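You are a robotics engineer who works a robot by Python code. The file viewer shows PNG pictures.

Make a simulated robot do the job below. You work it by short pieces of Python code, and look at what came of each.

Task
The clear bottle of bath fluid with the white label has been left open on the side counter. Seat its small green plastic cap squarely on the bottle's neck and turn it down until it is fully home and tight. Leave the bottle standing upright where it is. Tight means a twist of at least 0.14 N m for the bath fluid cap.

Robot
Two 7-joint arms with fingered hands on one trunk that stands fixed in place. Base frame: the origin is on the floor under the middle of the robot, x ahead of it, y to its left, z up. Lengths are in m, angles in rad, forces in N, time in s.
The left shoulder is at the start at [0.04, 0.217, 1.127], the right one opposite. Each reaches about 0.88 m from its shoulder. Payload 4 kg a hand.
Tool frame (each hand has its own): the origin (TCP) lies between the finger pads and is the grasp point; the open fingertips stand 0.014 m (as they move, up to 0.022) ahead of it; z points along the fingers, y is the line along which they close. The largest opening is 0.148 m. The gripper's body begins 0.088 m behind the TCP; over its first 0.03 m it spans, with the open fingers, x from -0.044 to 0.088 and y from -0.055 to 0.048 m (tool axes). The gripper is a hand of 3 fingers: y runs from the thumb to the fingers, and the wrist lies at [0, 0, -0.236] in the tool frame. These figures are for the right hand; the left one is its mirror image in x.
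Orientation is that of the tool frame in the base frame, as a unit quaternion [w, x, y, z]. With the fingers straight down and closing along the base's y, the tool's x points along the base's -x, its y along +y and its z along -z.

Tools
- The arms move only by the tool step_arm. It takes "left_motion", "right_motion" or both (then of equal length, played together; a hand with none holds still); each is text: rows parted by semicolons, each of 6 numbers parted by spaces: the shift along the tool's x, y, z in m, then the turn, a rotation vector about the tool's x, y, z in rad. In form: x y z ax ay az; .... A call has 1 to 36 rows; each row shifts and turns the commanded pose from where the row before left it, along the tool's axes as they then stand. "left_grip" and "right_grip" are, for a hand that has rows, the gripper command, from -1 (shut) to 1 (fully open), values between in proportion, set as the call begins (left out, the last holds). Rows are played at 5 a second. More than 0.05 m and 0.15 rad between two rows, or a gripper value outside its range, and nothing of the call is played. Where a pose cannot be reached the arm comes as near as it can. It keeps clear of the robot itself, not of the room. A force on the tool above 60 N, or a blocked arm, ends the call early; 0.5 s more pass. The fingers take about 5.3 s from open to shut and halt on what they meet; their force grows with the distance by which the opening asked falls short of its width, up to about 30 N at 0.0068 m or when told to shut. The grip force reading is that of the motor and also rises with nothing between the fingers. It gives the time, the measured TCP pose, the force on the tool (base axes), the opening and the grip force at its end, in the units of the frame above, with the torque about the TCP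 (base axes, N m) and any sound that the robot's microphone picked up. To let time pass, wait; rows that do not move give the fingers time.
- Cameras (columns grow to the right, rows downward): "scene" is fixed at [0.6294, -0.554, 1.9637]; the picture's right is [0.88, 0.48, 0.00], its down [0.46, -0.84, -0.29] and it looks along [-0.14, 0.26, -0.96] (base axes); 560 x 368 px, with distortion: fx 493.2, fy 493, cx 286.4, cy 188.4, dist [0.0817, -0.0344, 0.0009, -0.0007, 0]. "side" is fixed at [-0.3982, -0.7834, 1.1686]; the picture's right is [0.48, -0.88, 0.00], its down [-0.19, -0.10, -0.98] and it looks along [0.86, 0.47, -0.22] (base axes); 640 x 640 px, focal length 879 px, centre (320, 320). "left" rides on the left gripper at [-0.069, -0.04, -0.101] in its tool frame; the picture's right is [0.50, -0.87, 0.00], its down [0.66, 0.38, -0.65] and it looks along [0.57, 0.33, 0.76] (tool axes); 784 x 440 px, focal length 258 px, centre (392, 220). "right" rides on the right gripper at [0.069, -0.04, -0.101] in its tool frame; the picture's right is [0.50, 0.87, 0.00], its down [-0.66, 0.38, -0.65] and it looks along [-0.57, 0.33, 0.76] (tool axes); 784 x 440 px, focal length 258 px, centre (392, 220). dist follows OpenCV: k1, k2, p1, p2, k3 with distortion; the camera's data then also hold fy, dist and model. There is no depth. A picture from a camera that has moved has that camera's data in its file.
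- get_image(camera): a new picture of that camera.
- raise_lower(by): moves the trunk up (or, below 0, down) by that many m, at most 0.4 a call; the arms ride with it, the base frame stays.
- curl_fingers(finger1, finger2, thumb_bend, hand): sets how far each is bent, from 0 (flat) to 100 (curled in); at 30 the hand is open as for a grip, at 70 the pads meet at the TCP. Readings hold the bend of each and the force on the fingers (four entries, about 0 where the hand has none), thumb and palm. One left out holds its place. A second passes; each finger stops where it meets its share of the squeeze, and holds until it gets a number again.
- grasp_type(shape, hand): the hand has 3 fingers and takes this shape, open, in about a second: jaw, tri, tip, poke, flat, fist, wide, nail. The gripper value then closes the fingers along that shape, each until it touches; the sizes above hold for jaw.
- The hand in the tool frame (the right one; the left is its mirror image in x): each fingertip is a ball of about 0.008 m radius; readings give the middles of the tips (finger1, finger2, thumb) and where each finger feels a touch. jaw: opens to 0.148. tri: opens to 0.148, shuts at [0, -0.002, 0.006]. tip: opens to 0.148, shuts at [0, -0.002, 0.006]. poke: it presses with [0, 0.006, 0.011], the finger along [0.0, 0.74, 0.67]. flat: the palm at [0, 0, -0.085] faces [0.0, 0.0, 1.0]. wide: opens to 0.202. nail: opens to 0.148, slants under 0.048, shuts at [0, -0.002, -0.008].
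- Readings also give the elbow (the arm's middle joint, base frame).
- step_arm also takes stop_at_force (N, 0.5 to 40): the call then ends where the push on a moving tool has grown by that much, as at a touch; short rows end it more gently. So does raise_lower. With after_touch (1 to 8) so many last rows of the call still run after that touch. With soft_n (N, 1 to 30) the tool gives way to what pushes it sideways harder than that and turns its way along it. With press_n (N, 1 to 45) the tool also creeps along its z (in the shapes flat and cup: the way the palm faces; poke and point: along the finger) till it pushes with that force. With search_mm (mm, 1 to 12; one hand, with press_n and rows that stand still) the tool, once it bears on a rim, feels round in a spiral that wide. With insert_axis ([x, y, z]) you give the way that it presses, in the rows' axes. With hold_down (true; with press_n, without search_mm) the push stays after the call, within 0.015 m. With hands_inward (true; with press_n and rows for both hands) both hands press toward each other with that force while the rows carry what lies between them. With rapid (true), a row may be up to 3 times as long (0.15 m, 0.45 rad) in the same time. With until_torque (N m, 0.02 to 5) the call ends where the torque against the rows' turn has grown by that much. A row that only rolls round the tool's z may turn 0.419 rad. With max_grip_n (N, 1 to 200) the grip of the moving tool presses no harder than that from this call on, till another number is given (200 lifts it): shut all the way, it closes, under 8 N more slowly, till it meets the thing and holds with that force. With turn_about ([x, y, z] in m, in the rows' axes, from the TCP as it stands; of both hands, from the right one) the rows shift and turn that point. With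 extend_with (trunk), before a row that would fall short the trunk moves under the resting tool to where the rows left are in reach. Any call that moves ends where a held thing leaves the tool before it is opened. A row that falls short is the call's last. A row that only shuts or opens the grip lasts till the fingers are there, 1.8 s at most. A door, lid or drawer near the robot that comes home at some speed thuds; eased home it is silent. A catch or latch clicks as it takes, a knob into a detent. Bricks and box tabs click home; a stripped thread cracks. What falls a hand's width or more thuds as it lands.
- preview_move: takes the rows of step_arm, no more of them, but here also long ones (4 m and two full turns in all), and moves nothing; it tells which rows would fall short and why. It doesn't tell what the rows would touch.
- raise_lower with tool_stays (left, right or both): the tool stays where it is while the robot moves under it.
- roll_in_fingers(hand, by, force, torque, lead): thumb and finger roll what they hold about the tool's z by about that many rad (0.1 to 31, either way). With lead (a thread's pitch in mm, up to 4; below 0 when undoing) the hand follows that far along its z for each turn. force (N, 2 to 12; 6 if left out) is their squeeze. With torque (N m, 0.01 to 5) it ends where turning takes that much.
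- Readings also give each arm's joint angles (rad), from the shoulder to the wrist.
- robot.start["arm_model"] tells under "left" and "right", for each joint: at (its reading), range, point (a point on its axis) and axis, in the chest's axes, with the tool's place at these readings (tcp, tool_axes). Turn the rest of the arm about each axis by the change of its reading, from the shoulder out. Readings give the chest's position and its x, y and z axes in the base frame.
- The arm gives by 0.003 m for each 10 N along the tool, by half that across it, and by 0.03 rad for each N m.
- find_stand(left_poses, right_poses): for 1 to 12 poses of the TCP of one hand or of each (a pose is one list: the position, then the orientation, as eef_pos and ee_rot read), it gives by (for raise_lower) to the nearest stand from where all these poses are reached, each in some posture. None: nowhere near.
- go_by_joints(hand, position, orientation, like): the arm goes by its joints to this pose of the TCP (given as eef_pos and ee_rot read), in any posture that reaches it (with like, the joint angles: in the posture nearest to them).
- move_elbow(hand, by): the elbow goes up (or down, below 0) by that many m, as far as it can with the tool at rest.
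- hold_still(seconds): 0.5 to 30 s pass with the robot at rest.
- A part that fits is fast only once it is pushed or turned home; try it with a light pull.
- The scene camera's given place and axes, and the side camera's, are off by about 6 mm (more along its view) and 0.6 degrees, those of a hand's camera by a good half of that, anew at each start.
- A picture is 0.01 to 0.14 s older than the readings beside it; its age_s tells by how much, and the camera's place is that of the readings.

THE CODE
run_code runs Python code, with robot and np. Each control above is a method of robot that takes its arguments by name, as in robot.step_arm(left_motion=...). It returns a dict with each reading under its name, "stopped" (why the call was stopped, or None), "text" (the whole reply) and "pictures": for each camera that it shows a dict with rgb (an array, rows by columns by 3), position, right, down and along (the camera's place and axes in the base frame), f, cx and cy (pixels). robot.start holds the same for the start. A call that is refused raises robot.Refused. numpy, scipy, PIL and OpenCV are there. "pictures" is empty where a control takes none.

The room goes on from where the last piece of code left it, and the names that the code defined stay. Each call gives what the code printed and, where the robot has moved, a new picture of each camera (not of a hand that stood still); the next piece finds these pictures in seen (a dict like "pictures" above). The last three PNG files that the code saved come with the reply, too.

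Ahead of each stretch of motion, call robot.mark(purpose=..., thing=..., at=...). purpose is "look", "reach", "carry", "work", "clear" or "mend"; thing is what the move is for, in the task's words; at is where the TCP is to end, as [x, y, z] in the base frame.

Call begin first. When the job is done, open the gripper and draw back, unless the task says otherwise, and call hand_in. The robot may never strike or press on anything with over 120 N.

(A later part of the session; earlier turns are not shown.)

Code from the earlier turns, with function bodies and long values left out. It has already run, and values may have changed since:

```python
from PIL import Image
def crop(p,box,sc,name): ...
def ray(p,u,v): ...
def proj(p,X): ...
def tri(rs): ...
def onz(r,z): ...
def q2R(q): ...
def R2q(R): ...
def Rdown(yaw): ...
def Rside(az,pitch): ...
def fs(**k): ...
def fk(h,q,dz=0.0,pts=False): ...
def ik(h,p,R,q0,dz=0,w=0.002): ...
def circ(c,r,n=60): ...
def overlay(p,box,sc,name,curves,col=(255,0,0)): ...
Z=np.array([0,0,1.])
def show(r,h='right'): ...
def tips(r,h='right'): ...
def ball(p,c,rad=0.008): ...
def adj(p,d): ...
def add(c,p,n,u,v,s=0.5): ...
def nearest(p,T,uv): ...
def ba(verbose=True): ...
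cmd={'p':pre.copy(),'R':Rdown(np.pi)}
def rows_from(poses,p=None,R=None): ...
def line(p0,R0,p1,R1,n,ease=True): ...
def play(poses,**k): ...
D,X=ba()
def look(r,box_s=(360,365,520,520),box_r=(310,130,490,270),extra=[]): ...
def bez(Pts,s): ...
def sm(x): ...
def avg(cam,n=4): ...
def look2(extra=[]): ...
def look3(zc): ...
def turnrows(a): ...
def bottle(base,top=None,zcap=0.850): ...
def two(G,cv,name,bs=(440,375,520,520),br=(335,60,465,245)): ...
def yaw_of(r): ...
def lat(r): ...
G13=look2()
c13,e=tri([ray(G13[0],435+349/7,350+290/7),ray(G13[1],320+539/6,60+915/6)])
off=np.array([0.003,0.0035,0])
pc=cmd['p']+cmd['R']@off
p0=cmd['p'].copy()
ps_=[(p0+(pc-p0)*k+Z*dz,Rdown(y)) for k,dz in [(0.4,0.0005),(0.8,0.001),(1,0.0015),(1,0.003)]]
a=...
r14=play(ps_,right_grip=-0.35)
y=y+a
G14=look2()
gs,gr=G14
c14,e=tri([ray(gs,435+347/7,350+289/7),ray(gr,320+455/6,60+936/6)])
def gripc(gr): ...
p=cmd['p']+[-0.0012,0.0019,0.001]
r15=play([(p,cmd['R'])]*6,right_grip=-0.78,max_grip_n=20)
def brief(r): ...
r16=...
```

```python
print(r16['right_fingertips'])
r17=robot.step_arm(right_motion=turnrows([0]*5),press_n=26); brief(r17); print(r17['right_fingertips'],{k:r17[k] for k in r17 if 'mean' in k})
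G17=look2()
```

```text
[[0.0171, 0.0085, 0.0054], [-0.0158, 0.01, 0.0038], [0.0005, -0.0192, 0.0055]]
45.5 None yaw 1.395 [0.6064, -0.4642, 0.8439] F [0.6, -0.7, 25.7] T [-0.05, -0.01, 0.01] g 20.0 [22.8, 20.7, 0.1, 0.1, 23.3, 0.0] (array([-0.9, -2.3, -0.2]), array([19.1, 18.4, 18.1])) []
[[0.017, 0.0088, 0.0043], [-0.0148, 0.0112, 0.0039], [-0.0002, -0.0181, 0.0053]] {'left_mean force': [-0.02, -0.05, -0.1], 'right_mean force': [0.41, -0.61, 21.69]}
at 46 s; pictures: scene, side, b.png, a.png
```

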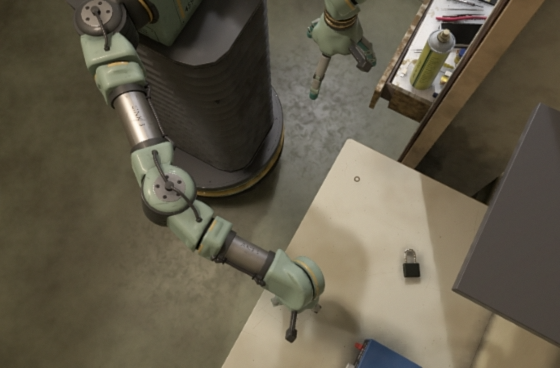

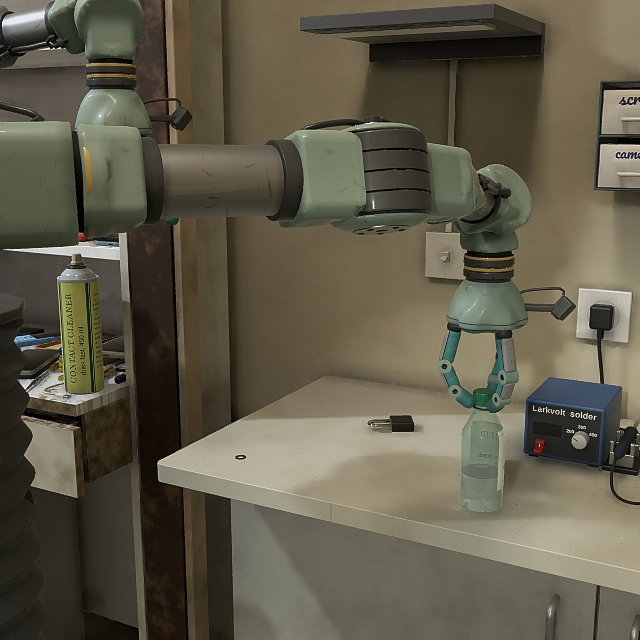

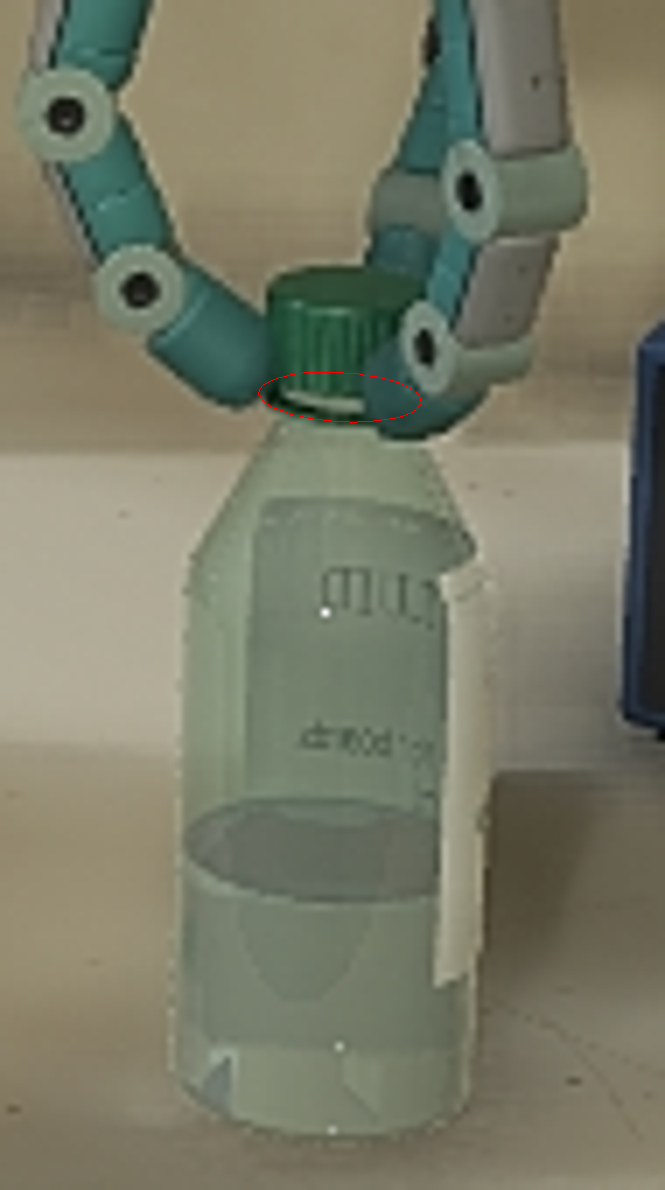

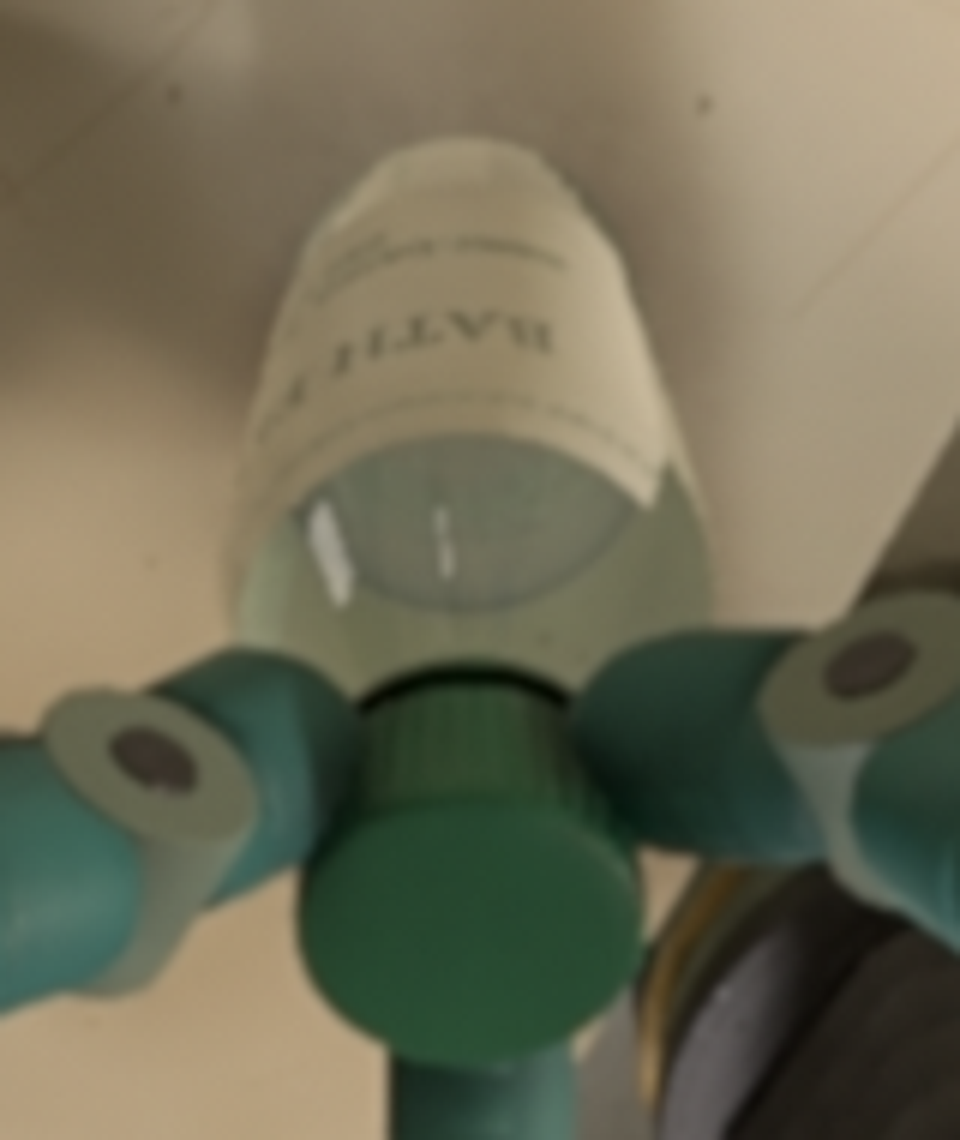

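```python
r18=robot.step_arm(right_motion=turnrows([0.05]*5),press_n=28,until_torque=0.19); brief(r18); print(r18['right_fingertips']); print(r18['text'][-350:])
G18=look2()
```

```text
46.9 None yaw 1.153 [0.6073, -0.4641, 0.8435] F [3.2, 0.2, 27.3] T [-0.18, 0.05, 0.12] g 19.6 [25.0, 18.2, 0.0, 0.1, 25.3, 0.0] (array([-4.9, -5.5, -0.5]), array([20.4, 15.5, 18.2])) []
[[0.0201, 0.0059, 0.0042], [-0.0107, 0.0125, 0.0026], [-0.0005, -0.0182, 0.0039]]
0033]]
right_joint angles: [1.578, 0.757, -1.813, 0.817, -1.904, 1.66, -0.04]
right_elbow: [0.3275, -0.4463, 1.1212]
right joints allow a turn about the tool's z of: [3.142, -2.967]
trunk travel left (down, up): [-0.297, 0.209]
chest position: [0.003, 0.0001, 1.1254]
chest axes: [[1.0, 0.0002, -0.002], [-0.0002, 1.0, -0.0007], [0.002, 0.0007, 1.0]]
at 47 s; pictures: scene, right, side, b.png, a.png
```

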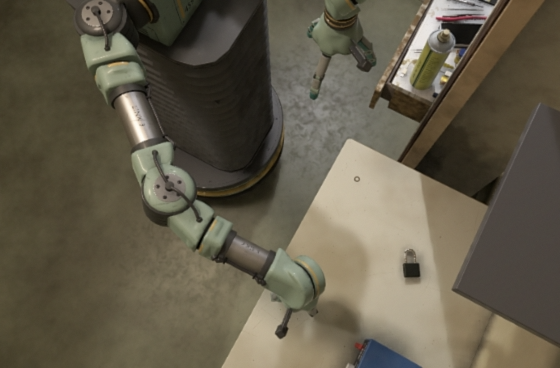

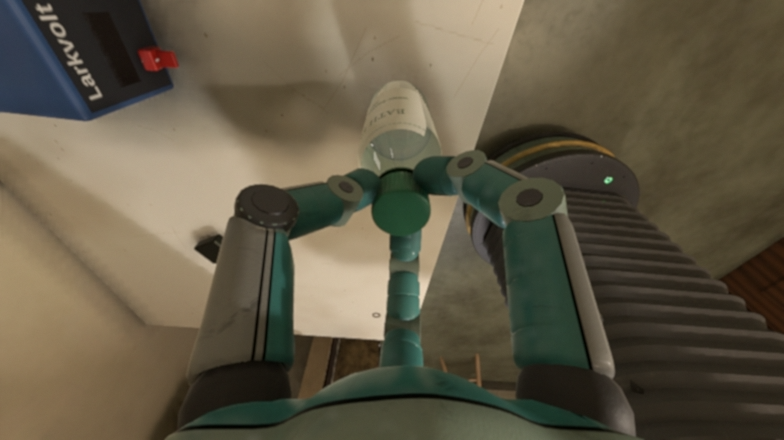

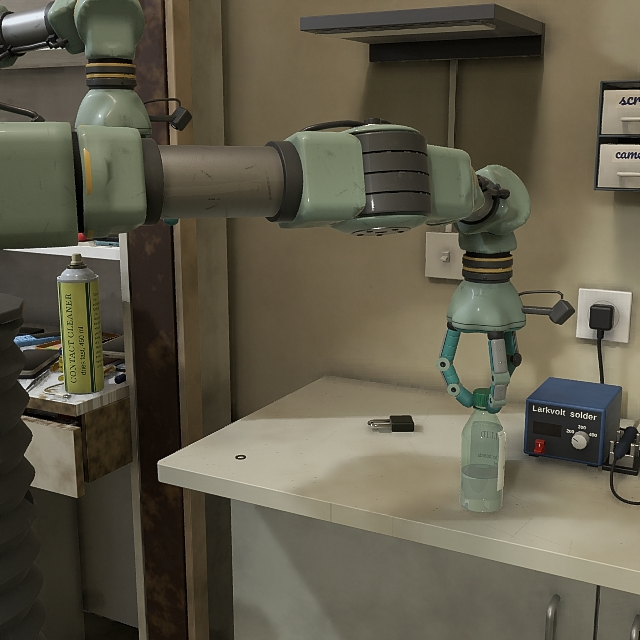

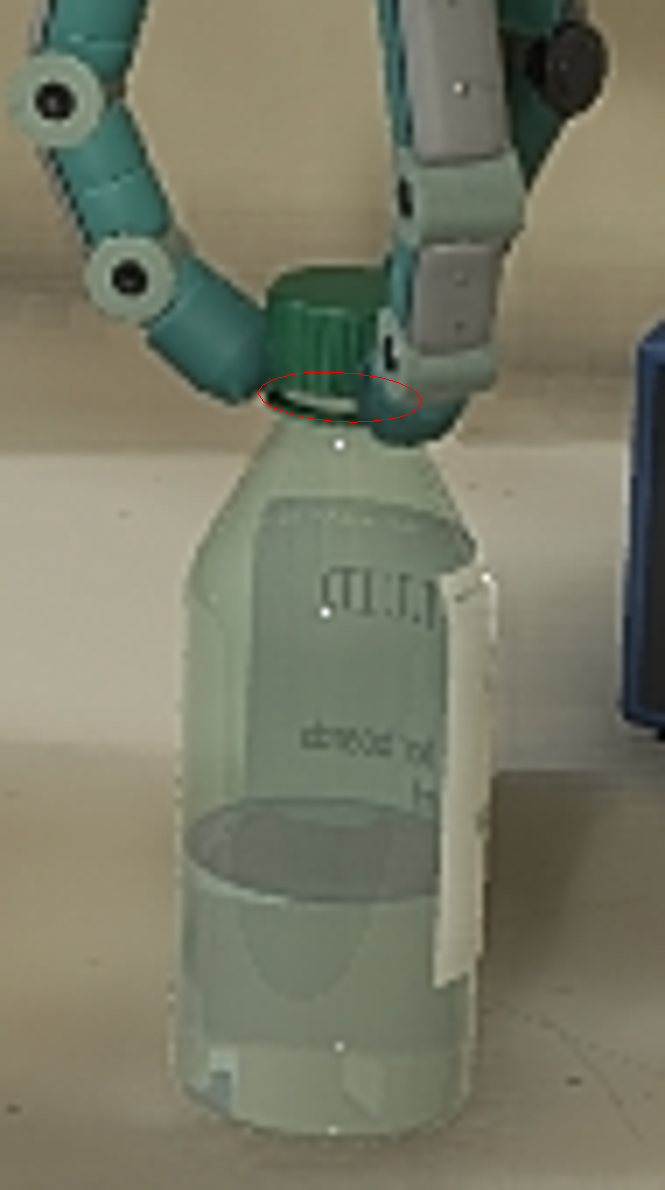

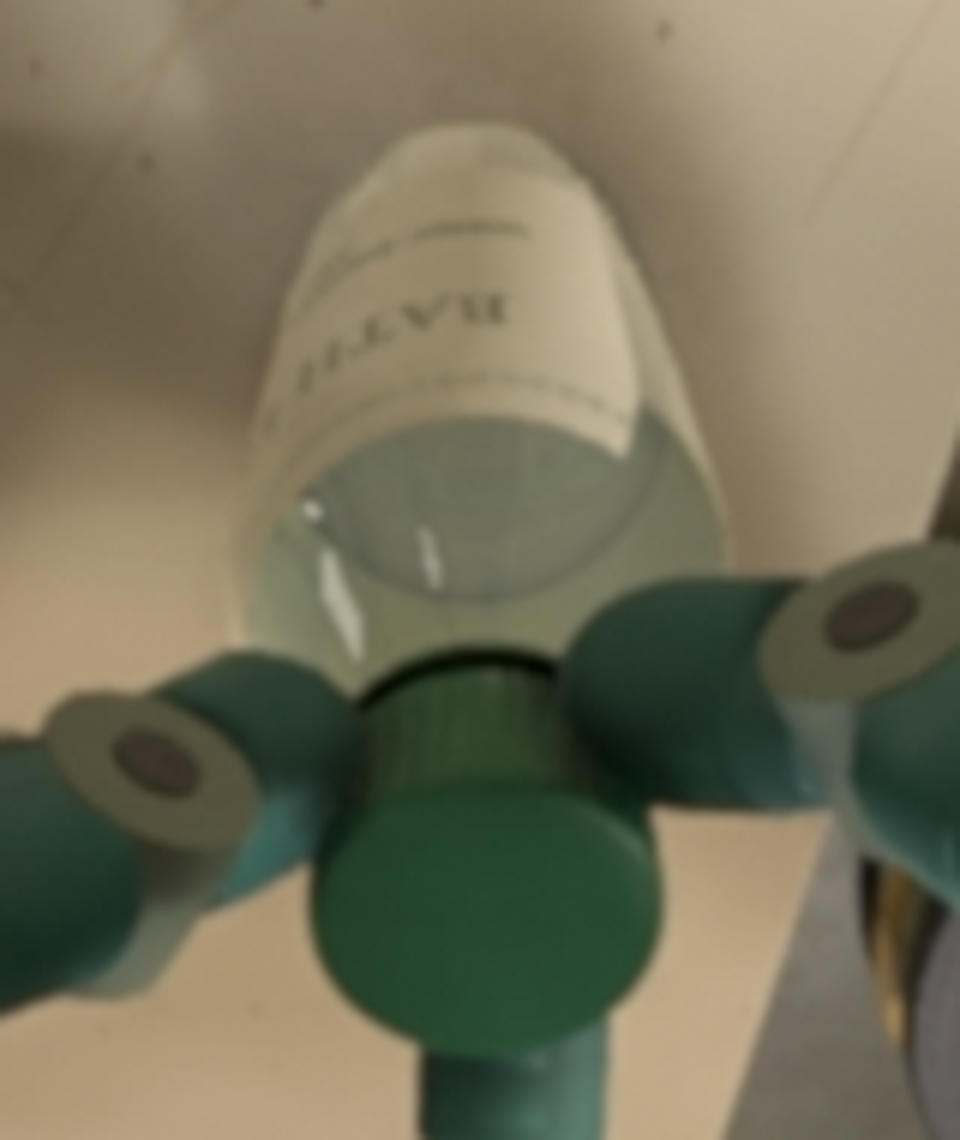

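```python
Ts=[]
for i in range(2):
    r=robot.step_arm(right_motion=turnrows([0]),press_n=28); brief(r); Ts.append(r['right_ft_torque'][2])
print(r['right_fingertips'],r['right_touch'],r['right_bend'],r['right_opening'])
```

```text
47.3 None yaw 1.148 [0.6073, -0.4643, 0.8434] F [1.9, 1.2, 26.5] T [-0.19, 0.02, 0.07] g 20.4 [24.9, 18.4, 0.0, 0.1, 25.4, 0.0] (array([-4.9, -5.5, -0.5]), array([20.4, 15.5, 18.2])) []
47.7 None yaw 1.148 [0.6073, -0.4644, 0.8434] F [2.7, 0.1, 28.3] T [-0.18, -0.01, 0.12] g 19.9 [24.9, 18.5, 0.0, 0.0, 25.4, 0.1] (array([-4.9, -5.5, -0.5]), array([20.4, 15.5, 18.2])) []
[[0.0201, 0.0059, 0.0042], [-0.0107, 0.0125, 0.0026], [-0.0005, -0.0182, 0.0039]] [[0.0166, 0.0043, 0.0047], [-0.0073, 0.009, 0.0032], [0.0013, -0.0129, 0.0051]] [64.0, 67.0, 63.0] 0.0275
at 48 s; pictures: scene, side
```

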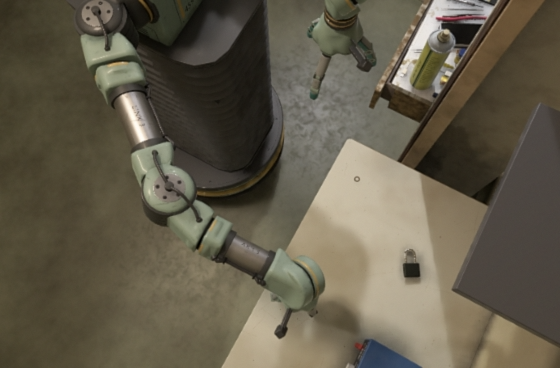

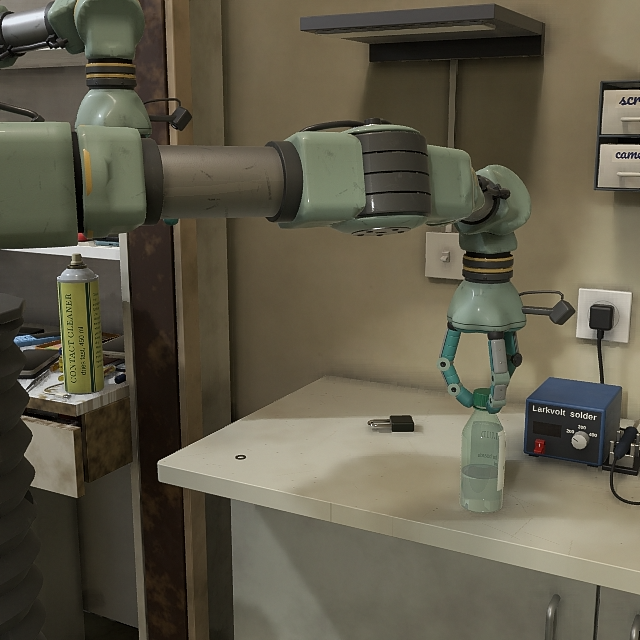

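```python
r19=robot.step_arm(right_motion=turnrows([0.09,0.09]),press_n=28,until_torque=0.10); brief(r19)
for i in range(2):
    r=robot.step_arm(right_motion=turnrows([0]),press_n=28); brief(r)
print(r['right_fingertips'],r['right_touch'],r['right_bend'],r['right_opening'])
G19=look2()
```

```text
48.7 None yaw 0.968 [0.6079, -0.4643, 0.8415] F [3.8, 0.3, 27.0] T [-0.25, 0.04, 0.1] g 19.8 [25.7, 17.3, 0.0, 0.0, 27.1, 0.1] (array([-7.6, -6. , -0.5]), array([21. , 15. , 18.2])) []
49.0 None yaw 0.968 [0.608, -0.4644, 0.8415] F [2.6, 0.1, 27.7] T [-0.2, 0.09, 0.12] g 20.0 [25.6, 17.6, 0.0, 0.1, 27.2, 0.1] (array([-7.6, -6. , -0.5]), array([21. , 15. , 18.2])) []
49.4 None yaw 0.968 [0.6078, -0.4647, 0.8415] F [3.4, 0.7, 27.0] T [-0.21, 0.0, 0.04] g 19.8 [25.6, 17.9, 0.1, 0.0, 26.7, 0.1] (array([-7.6, -6. , -0.5]), array([21. , 15. , 18.2])) []
[[0.022, 0.0039, 0.0038], [-0.01, 0.0127, 0.0025], [-0.0005, -0.0182, 0.0039]] [[0.0175, 0.0028, 0.0035], [-0.0061, 0.0108, 0.0023], [0.0023, -0.0144, 0.0032]] [63.0, 68.0, 63.0] 0.0275
at 49 s; pictures: scene, right, side, b.png, a.png
```

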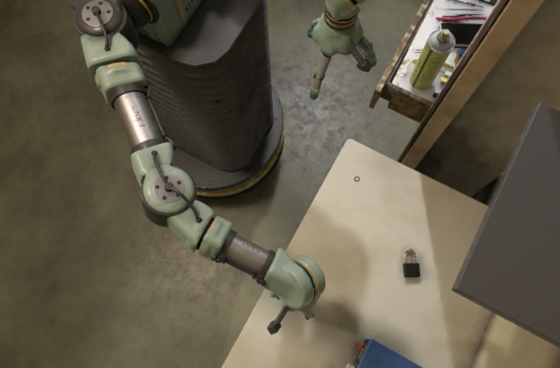

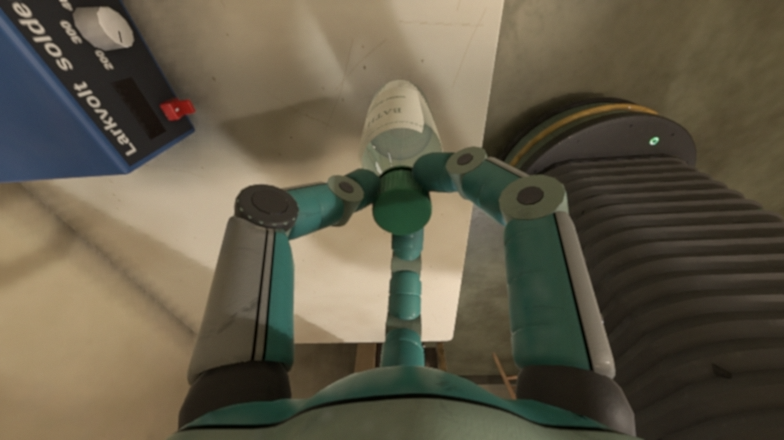

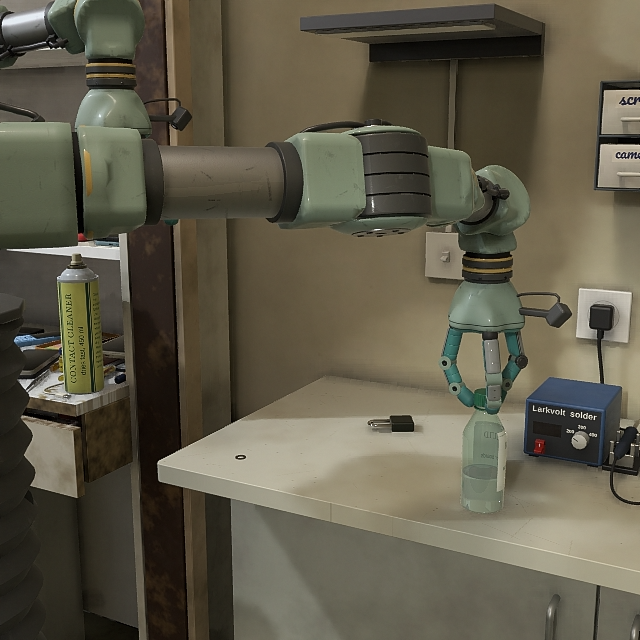

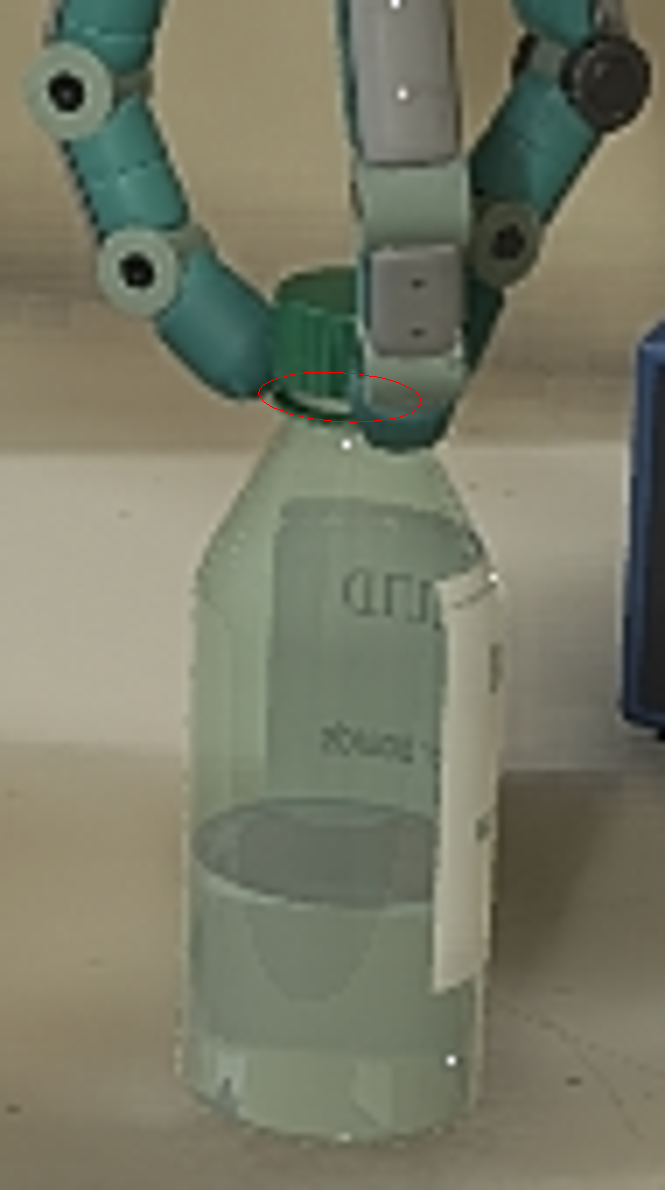

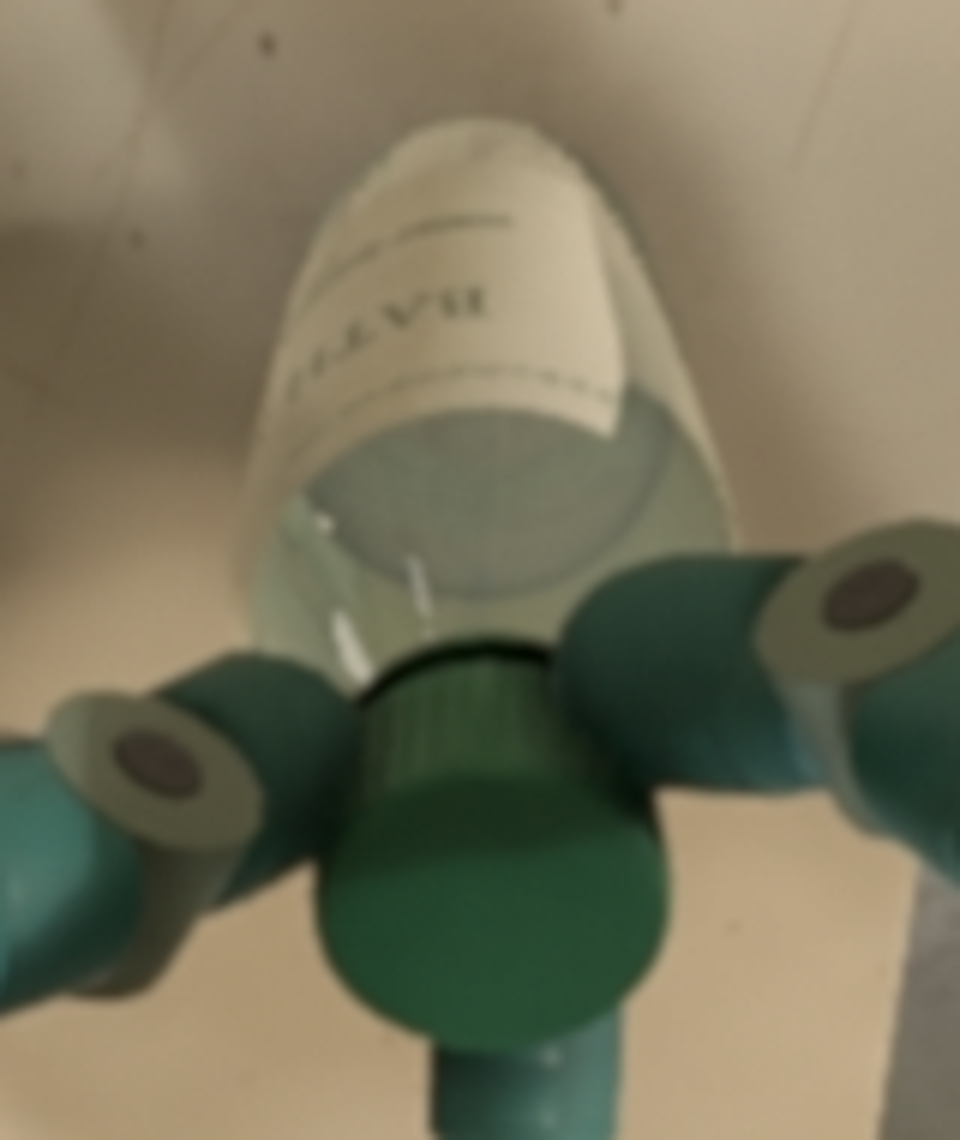

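```python
robot.mark(purpose='mend',thing='bottle of bath fluid',at=[0.606,-0.465,0.846])
r20=robot.step_arm(right_motion=turnrows([-0.04,-0.05,-0.05,-0.06,-0.1,-0.14,-0.14,-0.12]),press_n=1,max_grip_n=10,turn_about=[0.003,0,0]); brief(r20); print(r20['right_fingertips'])
G20=look2()
print(robot.preview_move(right_motion='0 0 0.04 0 0 0; 0 0 0.04 0 0 0; 0 0 0.015 0 0 0; 0 0 0 0 0 0.4')['text'])
```

```text
51.5 None yaw 1.661 [0.6019, -0.4657, 0.8449] F [0.4, -0.5, 2.2] T [-0.05, 0.0, -0.04] g 10.3 [9.9, 7.4, 0.0, 0.0, 9.7, 0.0] (array([-5.1, -4.6, -0.5]), array([21. , 16.8, 18.9])) []
[[0.0207, 0.0061, 0.0049], [-0.0122, 0.0124, 0.0041], [-0.0005, -0.0189, 0.0049]]
every row is in reach
right fingertips at the last pose, as now bent (base frame): [[0.59, -0.483, 0.744], [0.594, -0.45, 0.745], [0.62, -0.471, 0.744]]
at 52 s; pictures: scene, right, side, b.png, a.png
```

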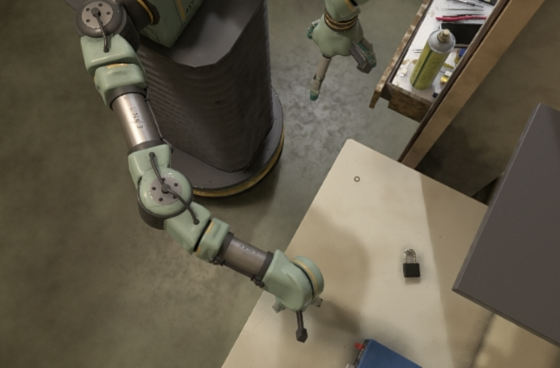

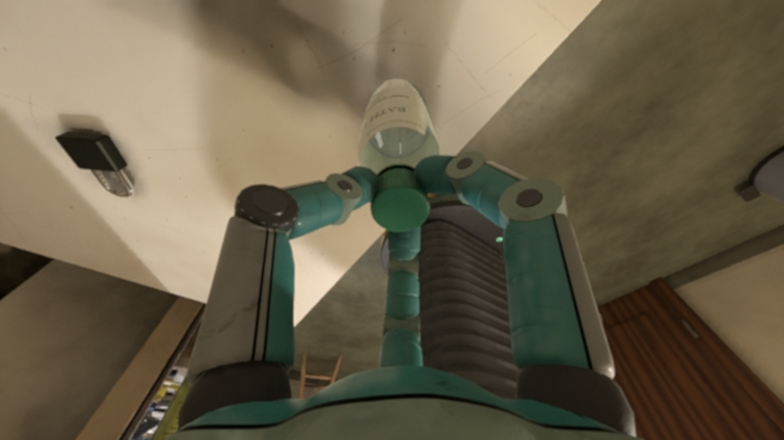

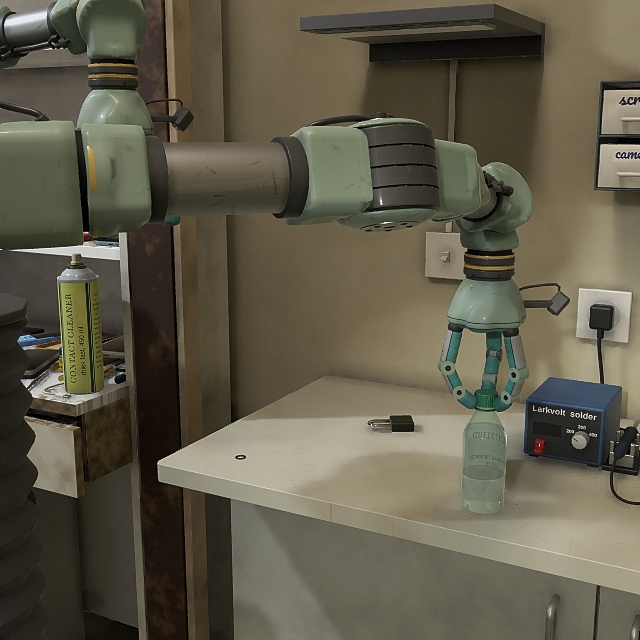

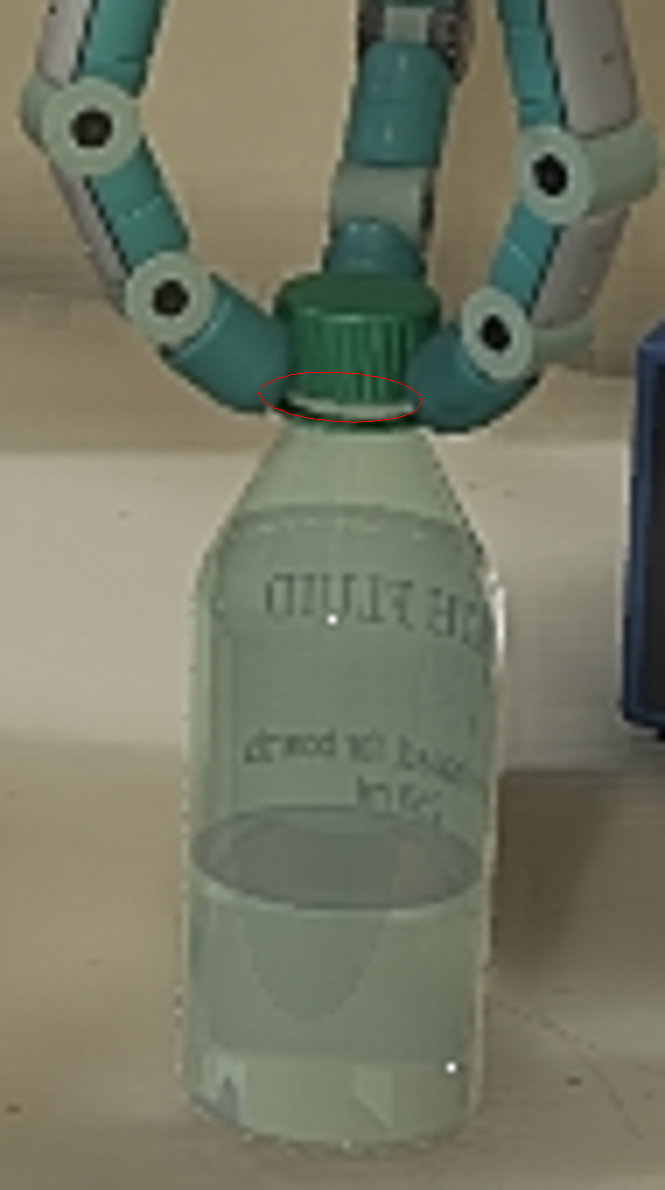

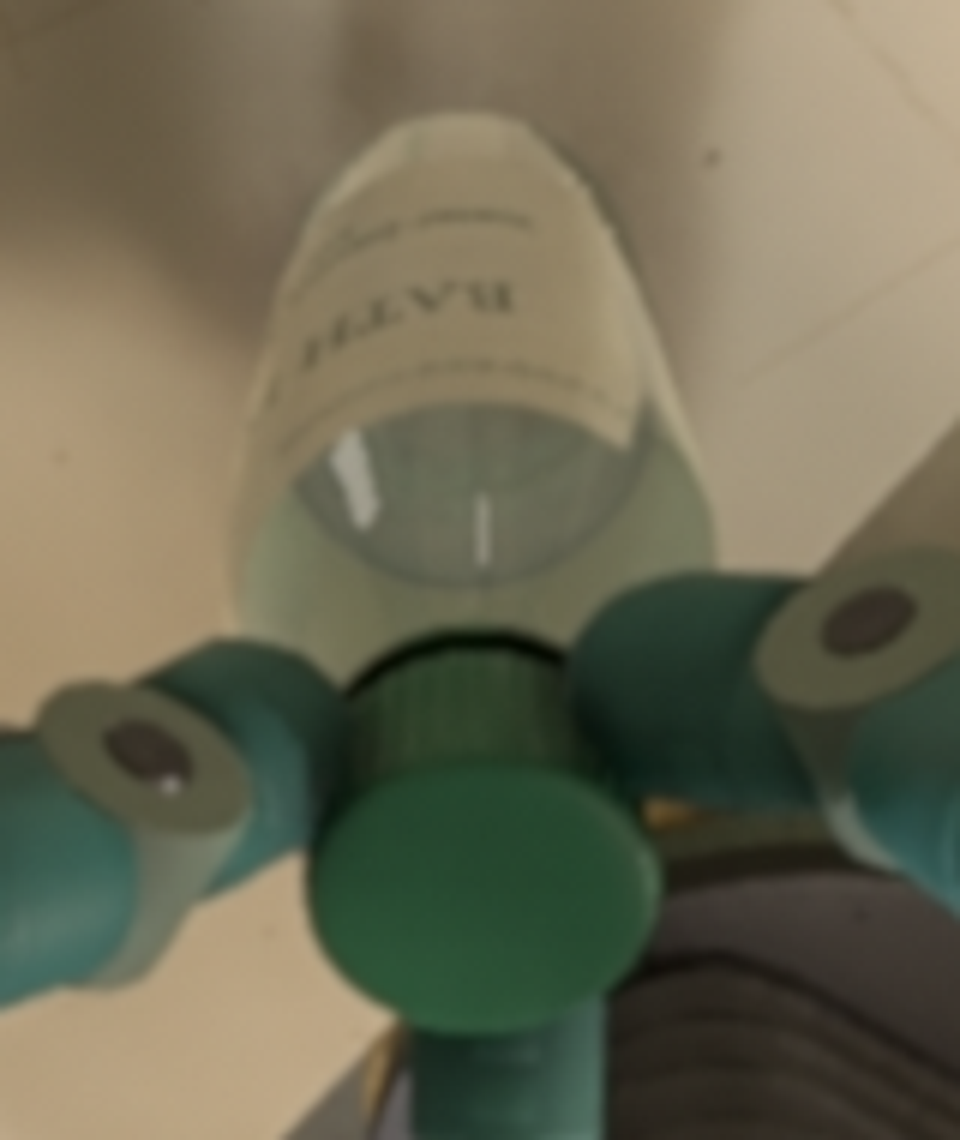

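```python
gs,gr=G20
c20,e=tri([ray(gs,435+358/7,350+295/7),ray(gr,320+484/6,60+903/6)]); print(c20,e,c20-gripc(gr))
y=yaw_of(r20); cmd['R']=Rdown(y); cmd['p']=np.array(r20['right_eef_pos'])+[0,0,0.0005]
pc=cmd['p']+np.r_[(c20-gripc(gr))[:2],0]; print(pc)
ps_=[(cmd['p'],cmd['R'])]+line(cmd['p'],cmd['R'],pc,cmd['R'],3,ease=False)+line(pc,cmd['R'],[pc[0],pc[1],0.774],cmd['R'],10)
robot.mark(purpose='reach',thing='green cap',at=[float(pc[0]),float(pc[1]),0.766])
r21=play(ps_,right_grip=0.15); brief(r21)
def look4():
    gs=adj(avg('side'),D['side']); gr=adj(avg('right'),D['right'])
    overlay(gs,(425,350,545,525),6,'b.png',[])
    return gs,gr
G21=look4()
```

```text
[ 0.6024 -0.468   0.8505] [0.0003, 0.0003] [ 0.0004 -0.0032  0.0041]
[ 0.6023 -0.4689  0.8454]
56.0 None yaw 1.661 [0.6035, -0.4684, 0.7736] F [0.0, 0.2, 0.3] T [0.01, 0.03, 0.03] g 0.0 [0.0, 0.0, 0.1, 0.0, 0.0, 0.1] (array([-0.2, -0.4, -0.3]), array([50.3, 50. , 50.7])) []
at 56 s; pictures: scene, right, side, b.png
```

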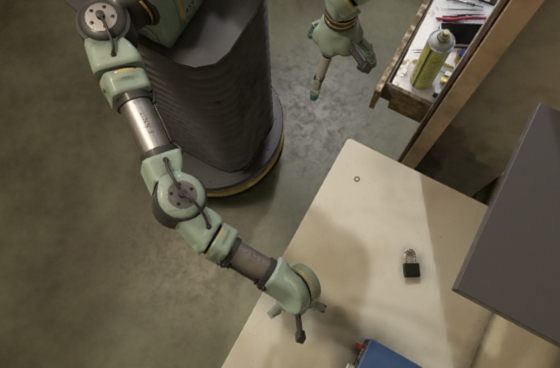

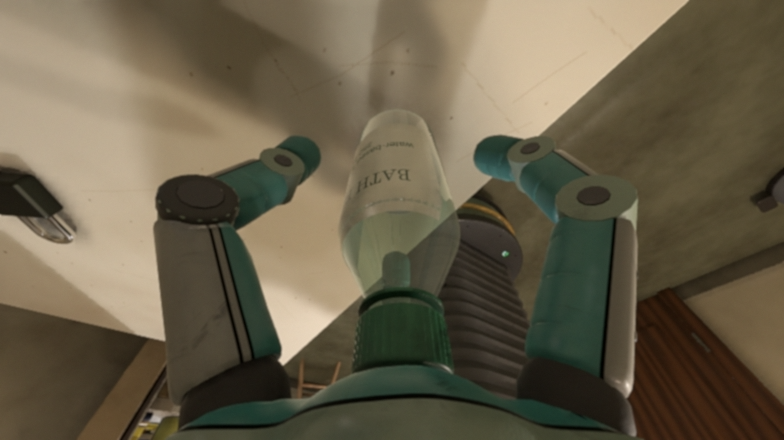

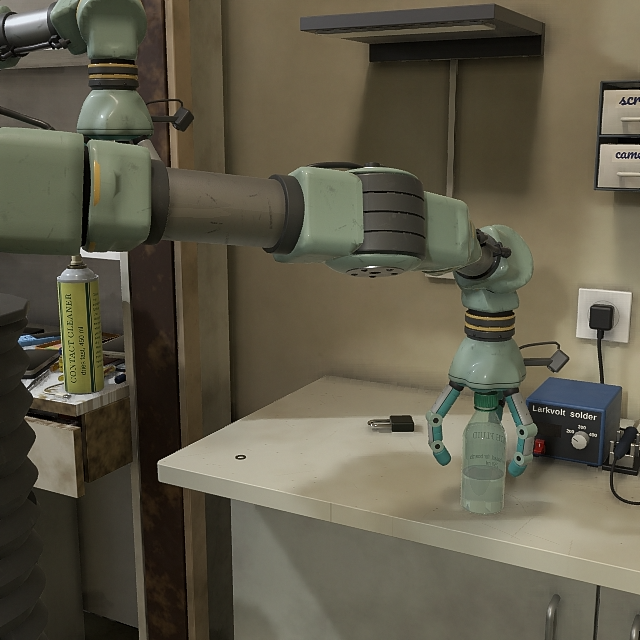

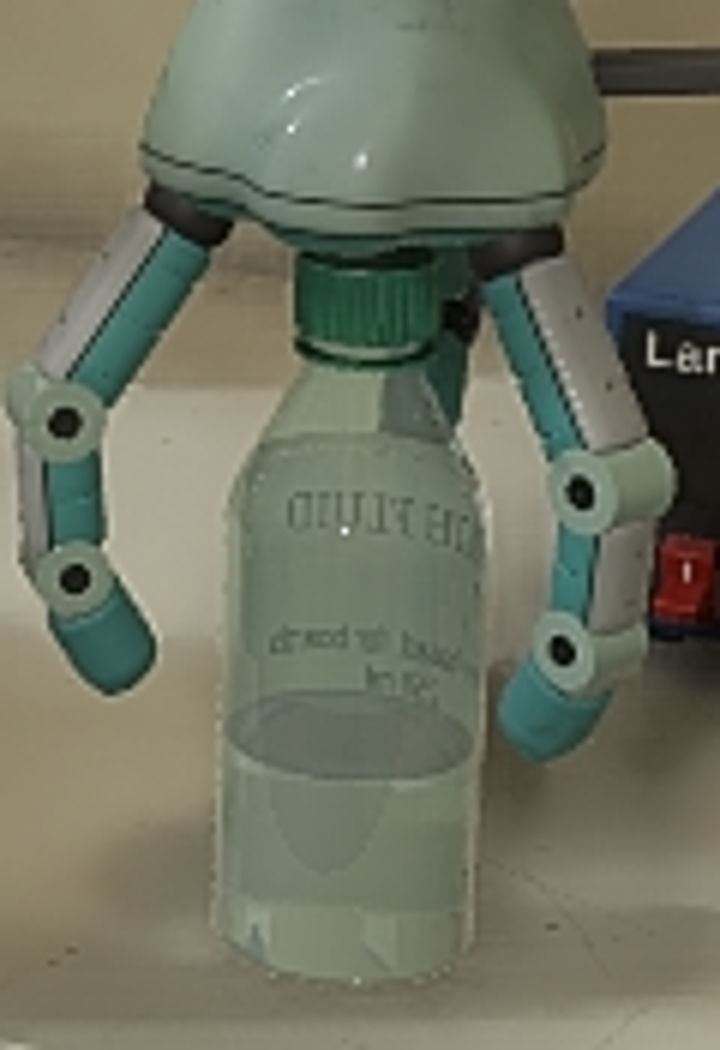

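```python
robot.mark(purpose='work',thing='green cap',at=[0.6018,-0.469,0.764])
ps_=line(cmd['p'],cmd['R'],cmd['p']+[-0.0009,-0.0003,0],cmd['R'],2,ease=False); ps_+=[ps_[-1]]*3
r22=play(ps_,press_n=6); brief(r22)
def cop(r,F=None):
    F=np.array(r['right_force'] if F is None else F); T=np.array(r['right_ft_torque']); rz=0.7005-r['right_eef_pos'][2]
    return np.round(1000*np.array([(rz*F[0]-T[1])/F[2],(T[0]+rz*F[1])/F[2]]),1)
if r22['right_force'][2]>2:
    r23=robot.step_arm(right_motion=turnrows([0]*5),press_n=34); brief(r23); print(cop(r23))
G23=look4()
```

```text
57.3 None yaw 1.661 [0.6023, -0.4685, 0.7623] F [-0.4, -0.4, 3.4] T [0.03, -0.06, 0.0] g 0.1 [0.0, 0.0, 0.1, 0.0, 0.0, 4.1] (array([-0.2, -0.4, -0.3]), array([50.3, 50. , 50.7])) []
58.5 None yaw 1.657 [0.6045, -0.4676, 0.7607] F [-2.5, -0.4, 33.4] T [0.06, -0.12, 0.01] g 0.0 [0.1, 0.1, 0.0, 0.1, 0.0, 33.0] (array([-0.2, -0.4, -0.3]), array([50.3, 50. , 50.7])) []
[8.1 2.5]
at 59 s; pictures: scene, right, side, b.png
```

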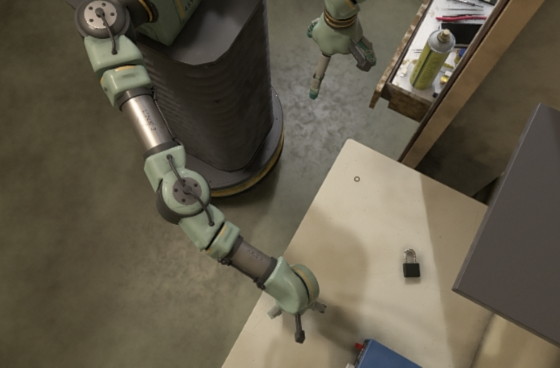

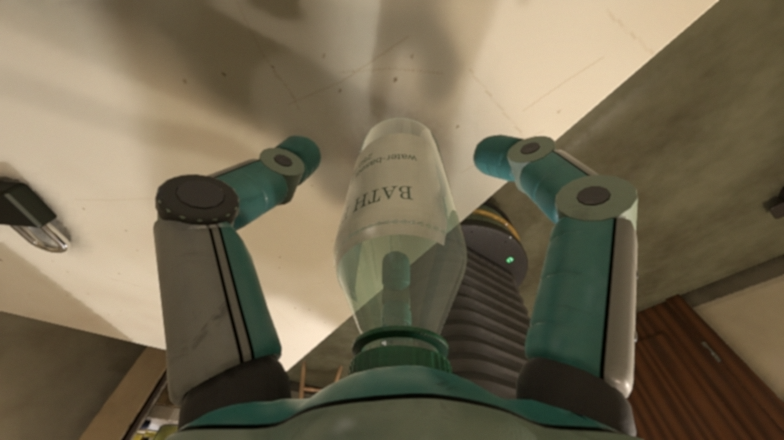

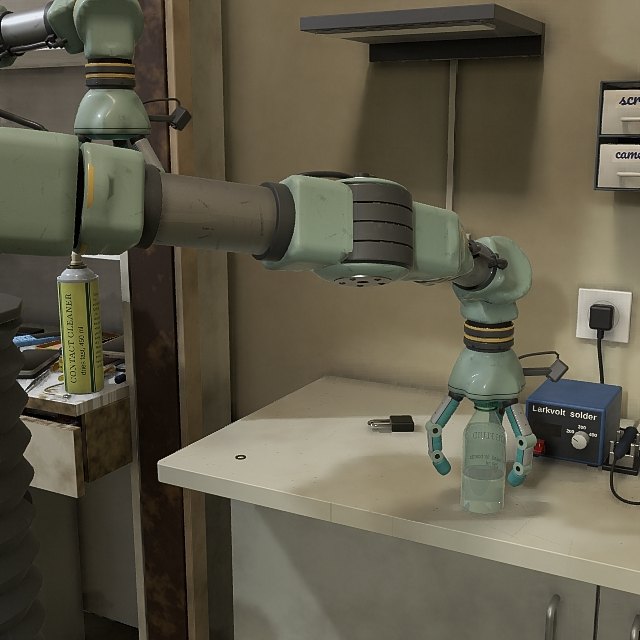

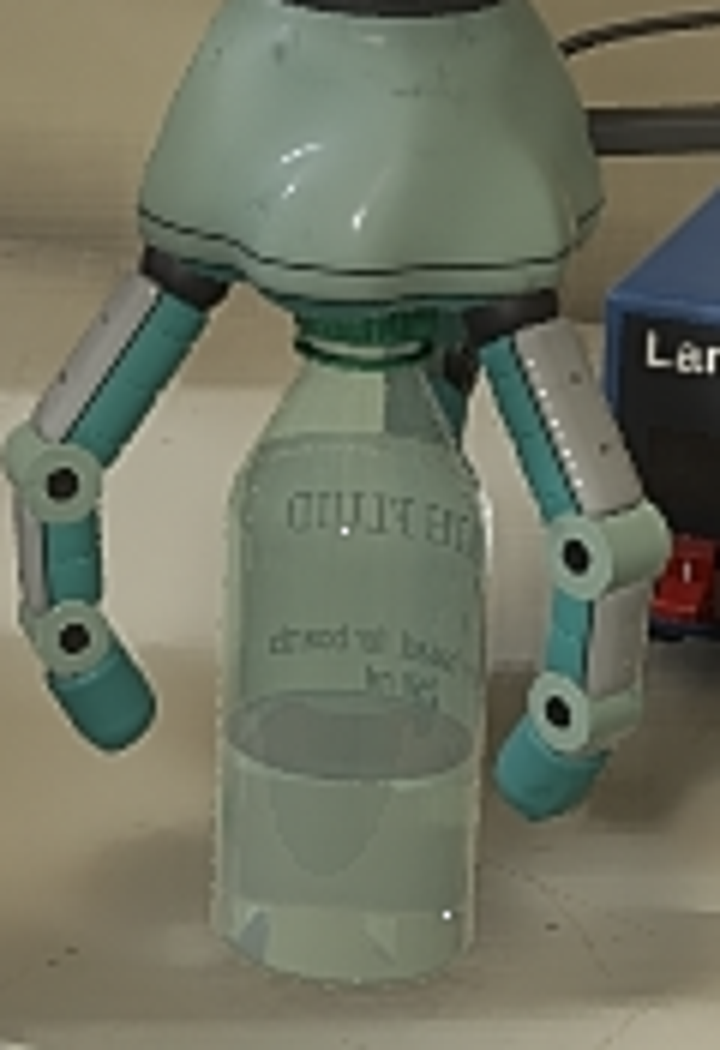

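```python
d=q2R(r23['right_ee_rot']).T@np.array([-0.0003,-0.0001,0])
r24=robot.step_arm(right_motion='%.5f %.5f 0 0 0 0.02; '%(d[0],d[1])+turnrows([0.04]*6),press_n=36,until_torque=0.19); brief(r24); print(cop(r24)); print(r24['text'][-300:])
for i in range(2):
    r=robot.step_arm(right_motion=turnrows([0]),press_n=36); brief(r); print(cop(r))
G24=look4()
def pair(Ga,Gb,name,box=(325,105,480,385),sc=4):
    ims=[Image.fromarray(G[1]['rgb']).crop(box) for G in (Ga,Gb)]; ims=[i.resize((i.width*sc,i.height*sc),Image.BICUBIC) for i in ims]
    Image.fromarray(np.hstack([np.array(i) for i in ims])).save(name)
pair(G23,G24,'a.png')
```

```text
61.6 stopped in row 7 (right hand): the torque grew by the amount asked; the commanded pose is now the measured one yaw 1.463 [0.608, -0.47, 0.761] F [-1.3, 0.2, 12.6] T [0.0, -0.01, 0.06] g 0.0 [0.1, 0.0, 0.1, 0.1, 0.1, 11.7] (array([-0.2, -0.4, -0.3]), array([50.3, 50. , 50.7])) []
[ 7. -1.]
f: [3.316, -2.618]
trunk travel left (down, up): [-0.297, 0.209]
chest position: [0.0054, -0.001, 1.126]
chest axes: [[1.0, 0.0002, -0.0044], [-0.0001, 1.0, 0.0012], [0.0044, -0.0012, 1.0]]
stopped in row 7 (right hand): the torque grew by the amount asked; the commanded pose is now the measured one
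62.4 None yaw 1.460 [0.6077, -0.4684, 0.7621] F [-2.5, 1.2, 19.6] T [-0.04, -0.14, 0.02] g 0.0 [0.0, 0.1, 0.0, 0.1, 0.0, 18.8] (array([-0.2, -0.4, -0.3]), array([50.3, 50. , 50.7])) []
[15.  -5.8]
63.2 None yaw 1.455 [0.608, -0.4682, 0.7616] F [-4.4, 1.1, 29.1] T [-0.08, -0.1, -0.01] g 0.1 [0.0, 0.0, 0.1, 0.0, 0.0, 28.9] (array([-0.2, -0.4, -0.3]), array([50.3, 50. , 50.7])) []
[12.7 -5.1]
at 63 s; pictures: scene, right, side, b.png, a.png
```

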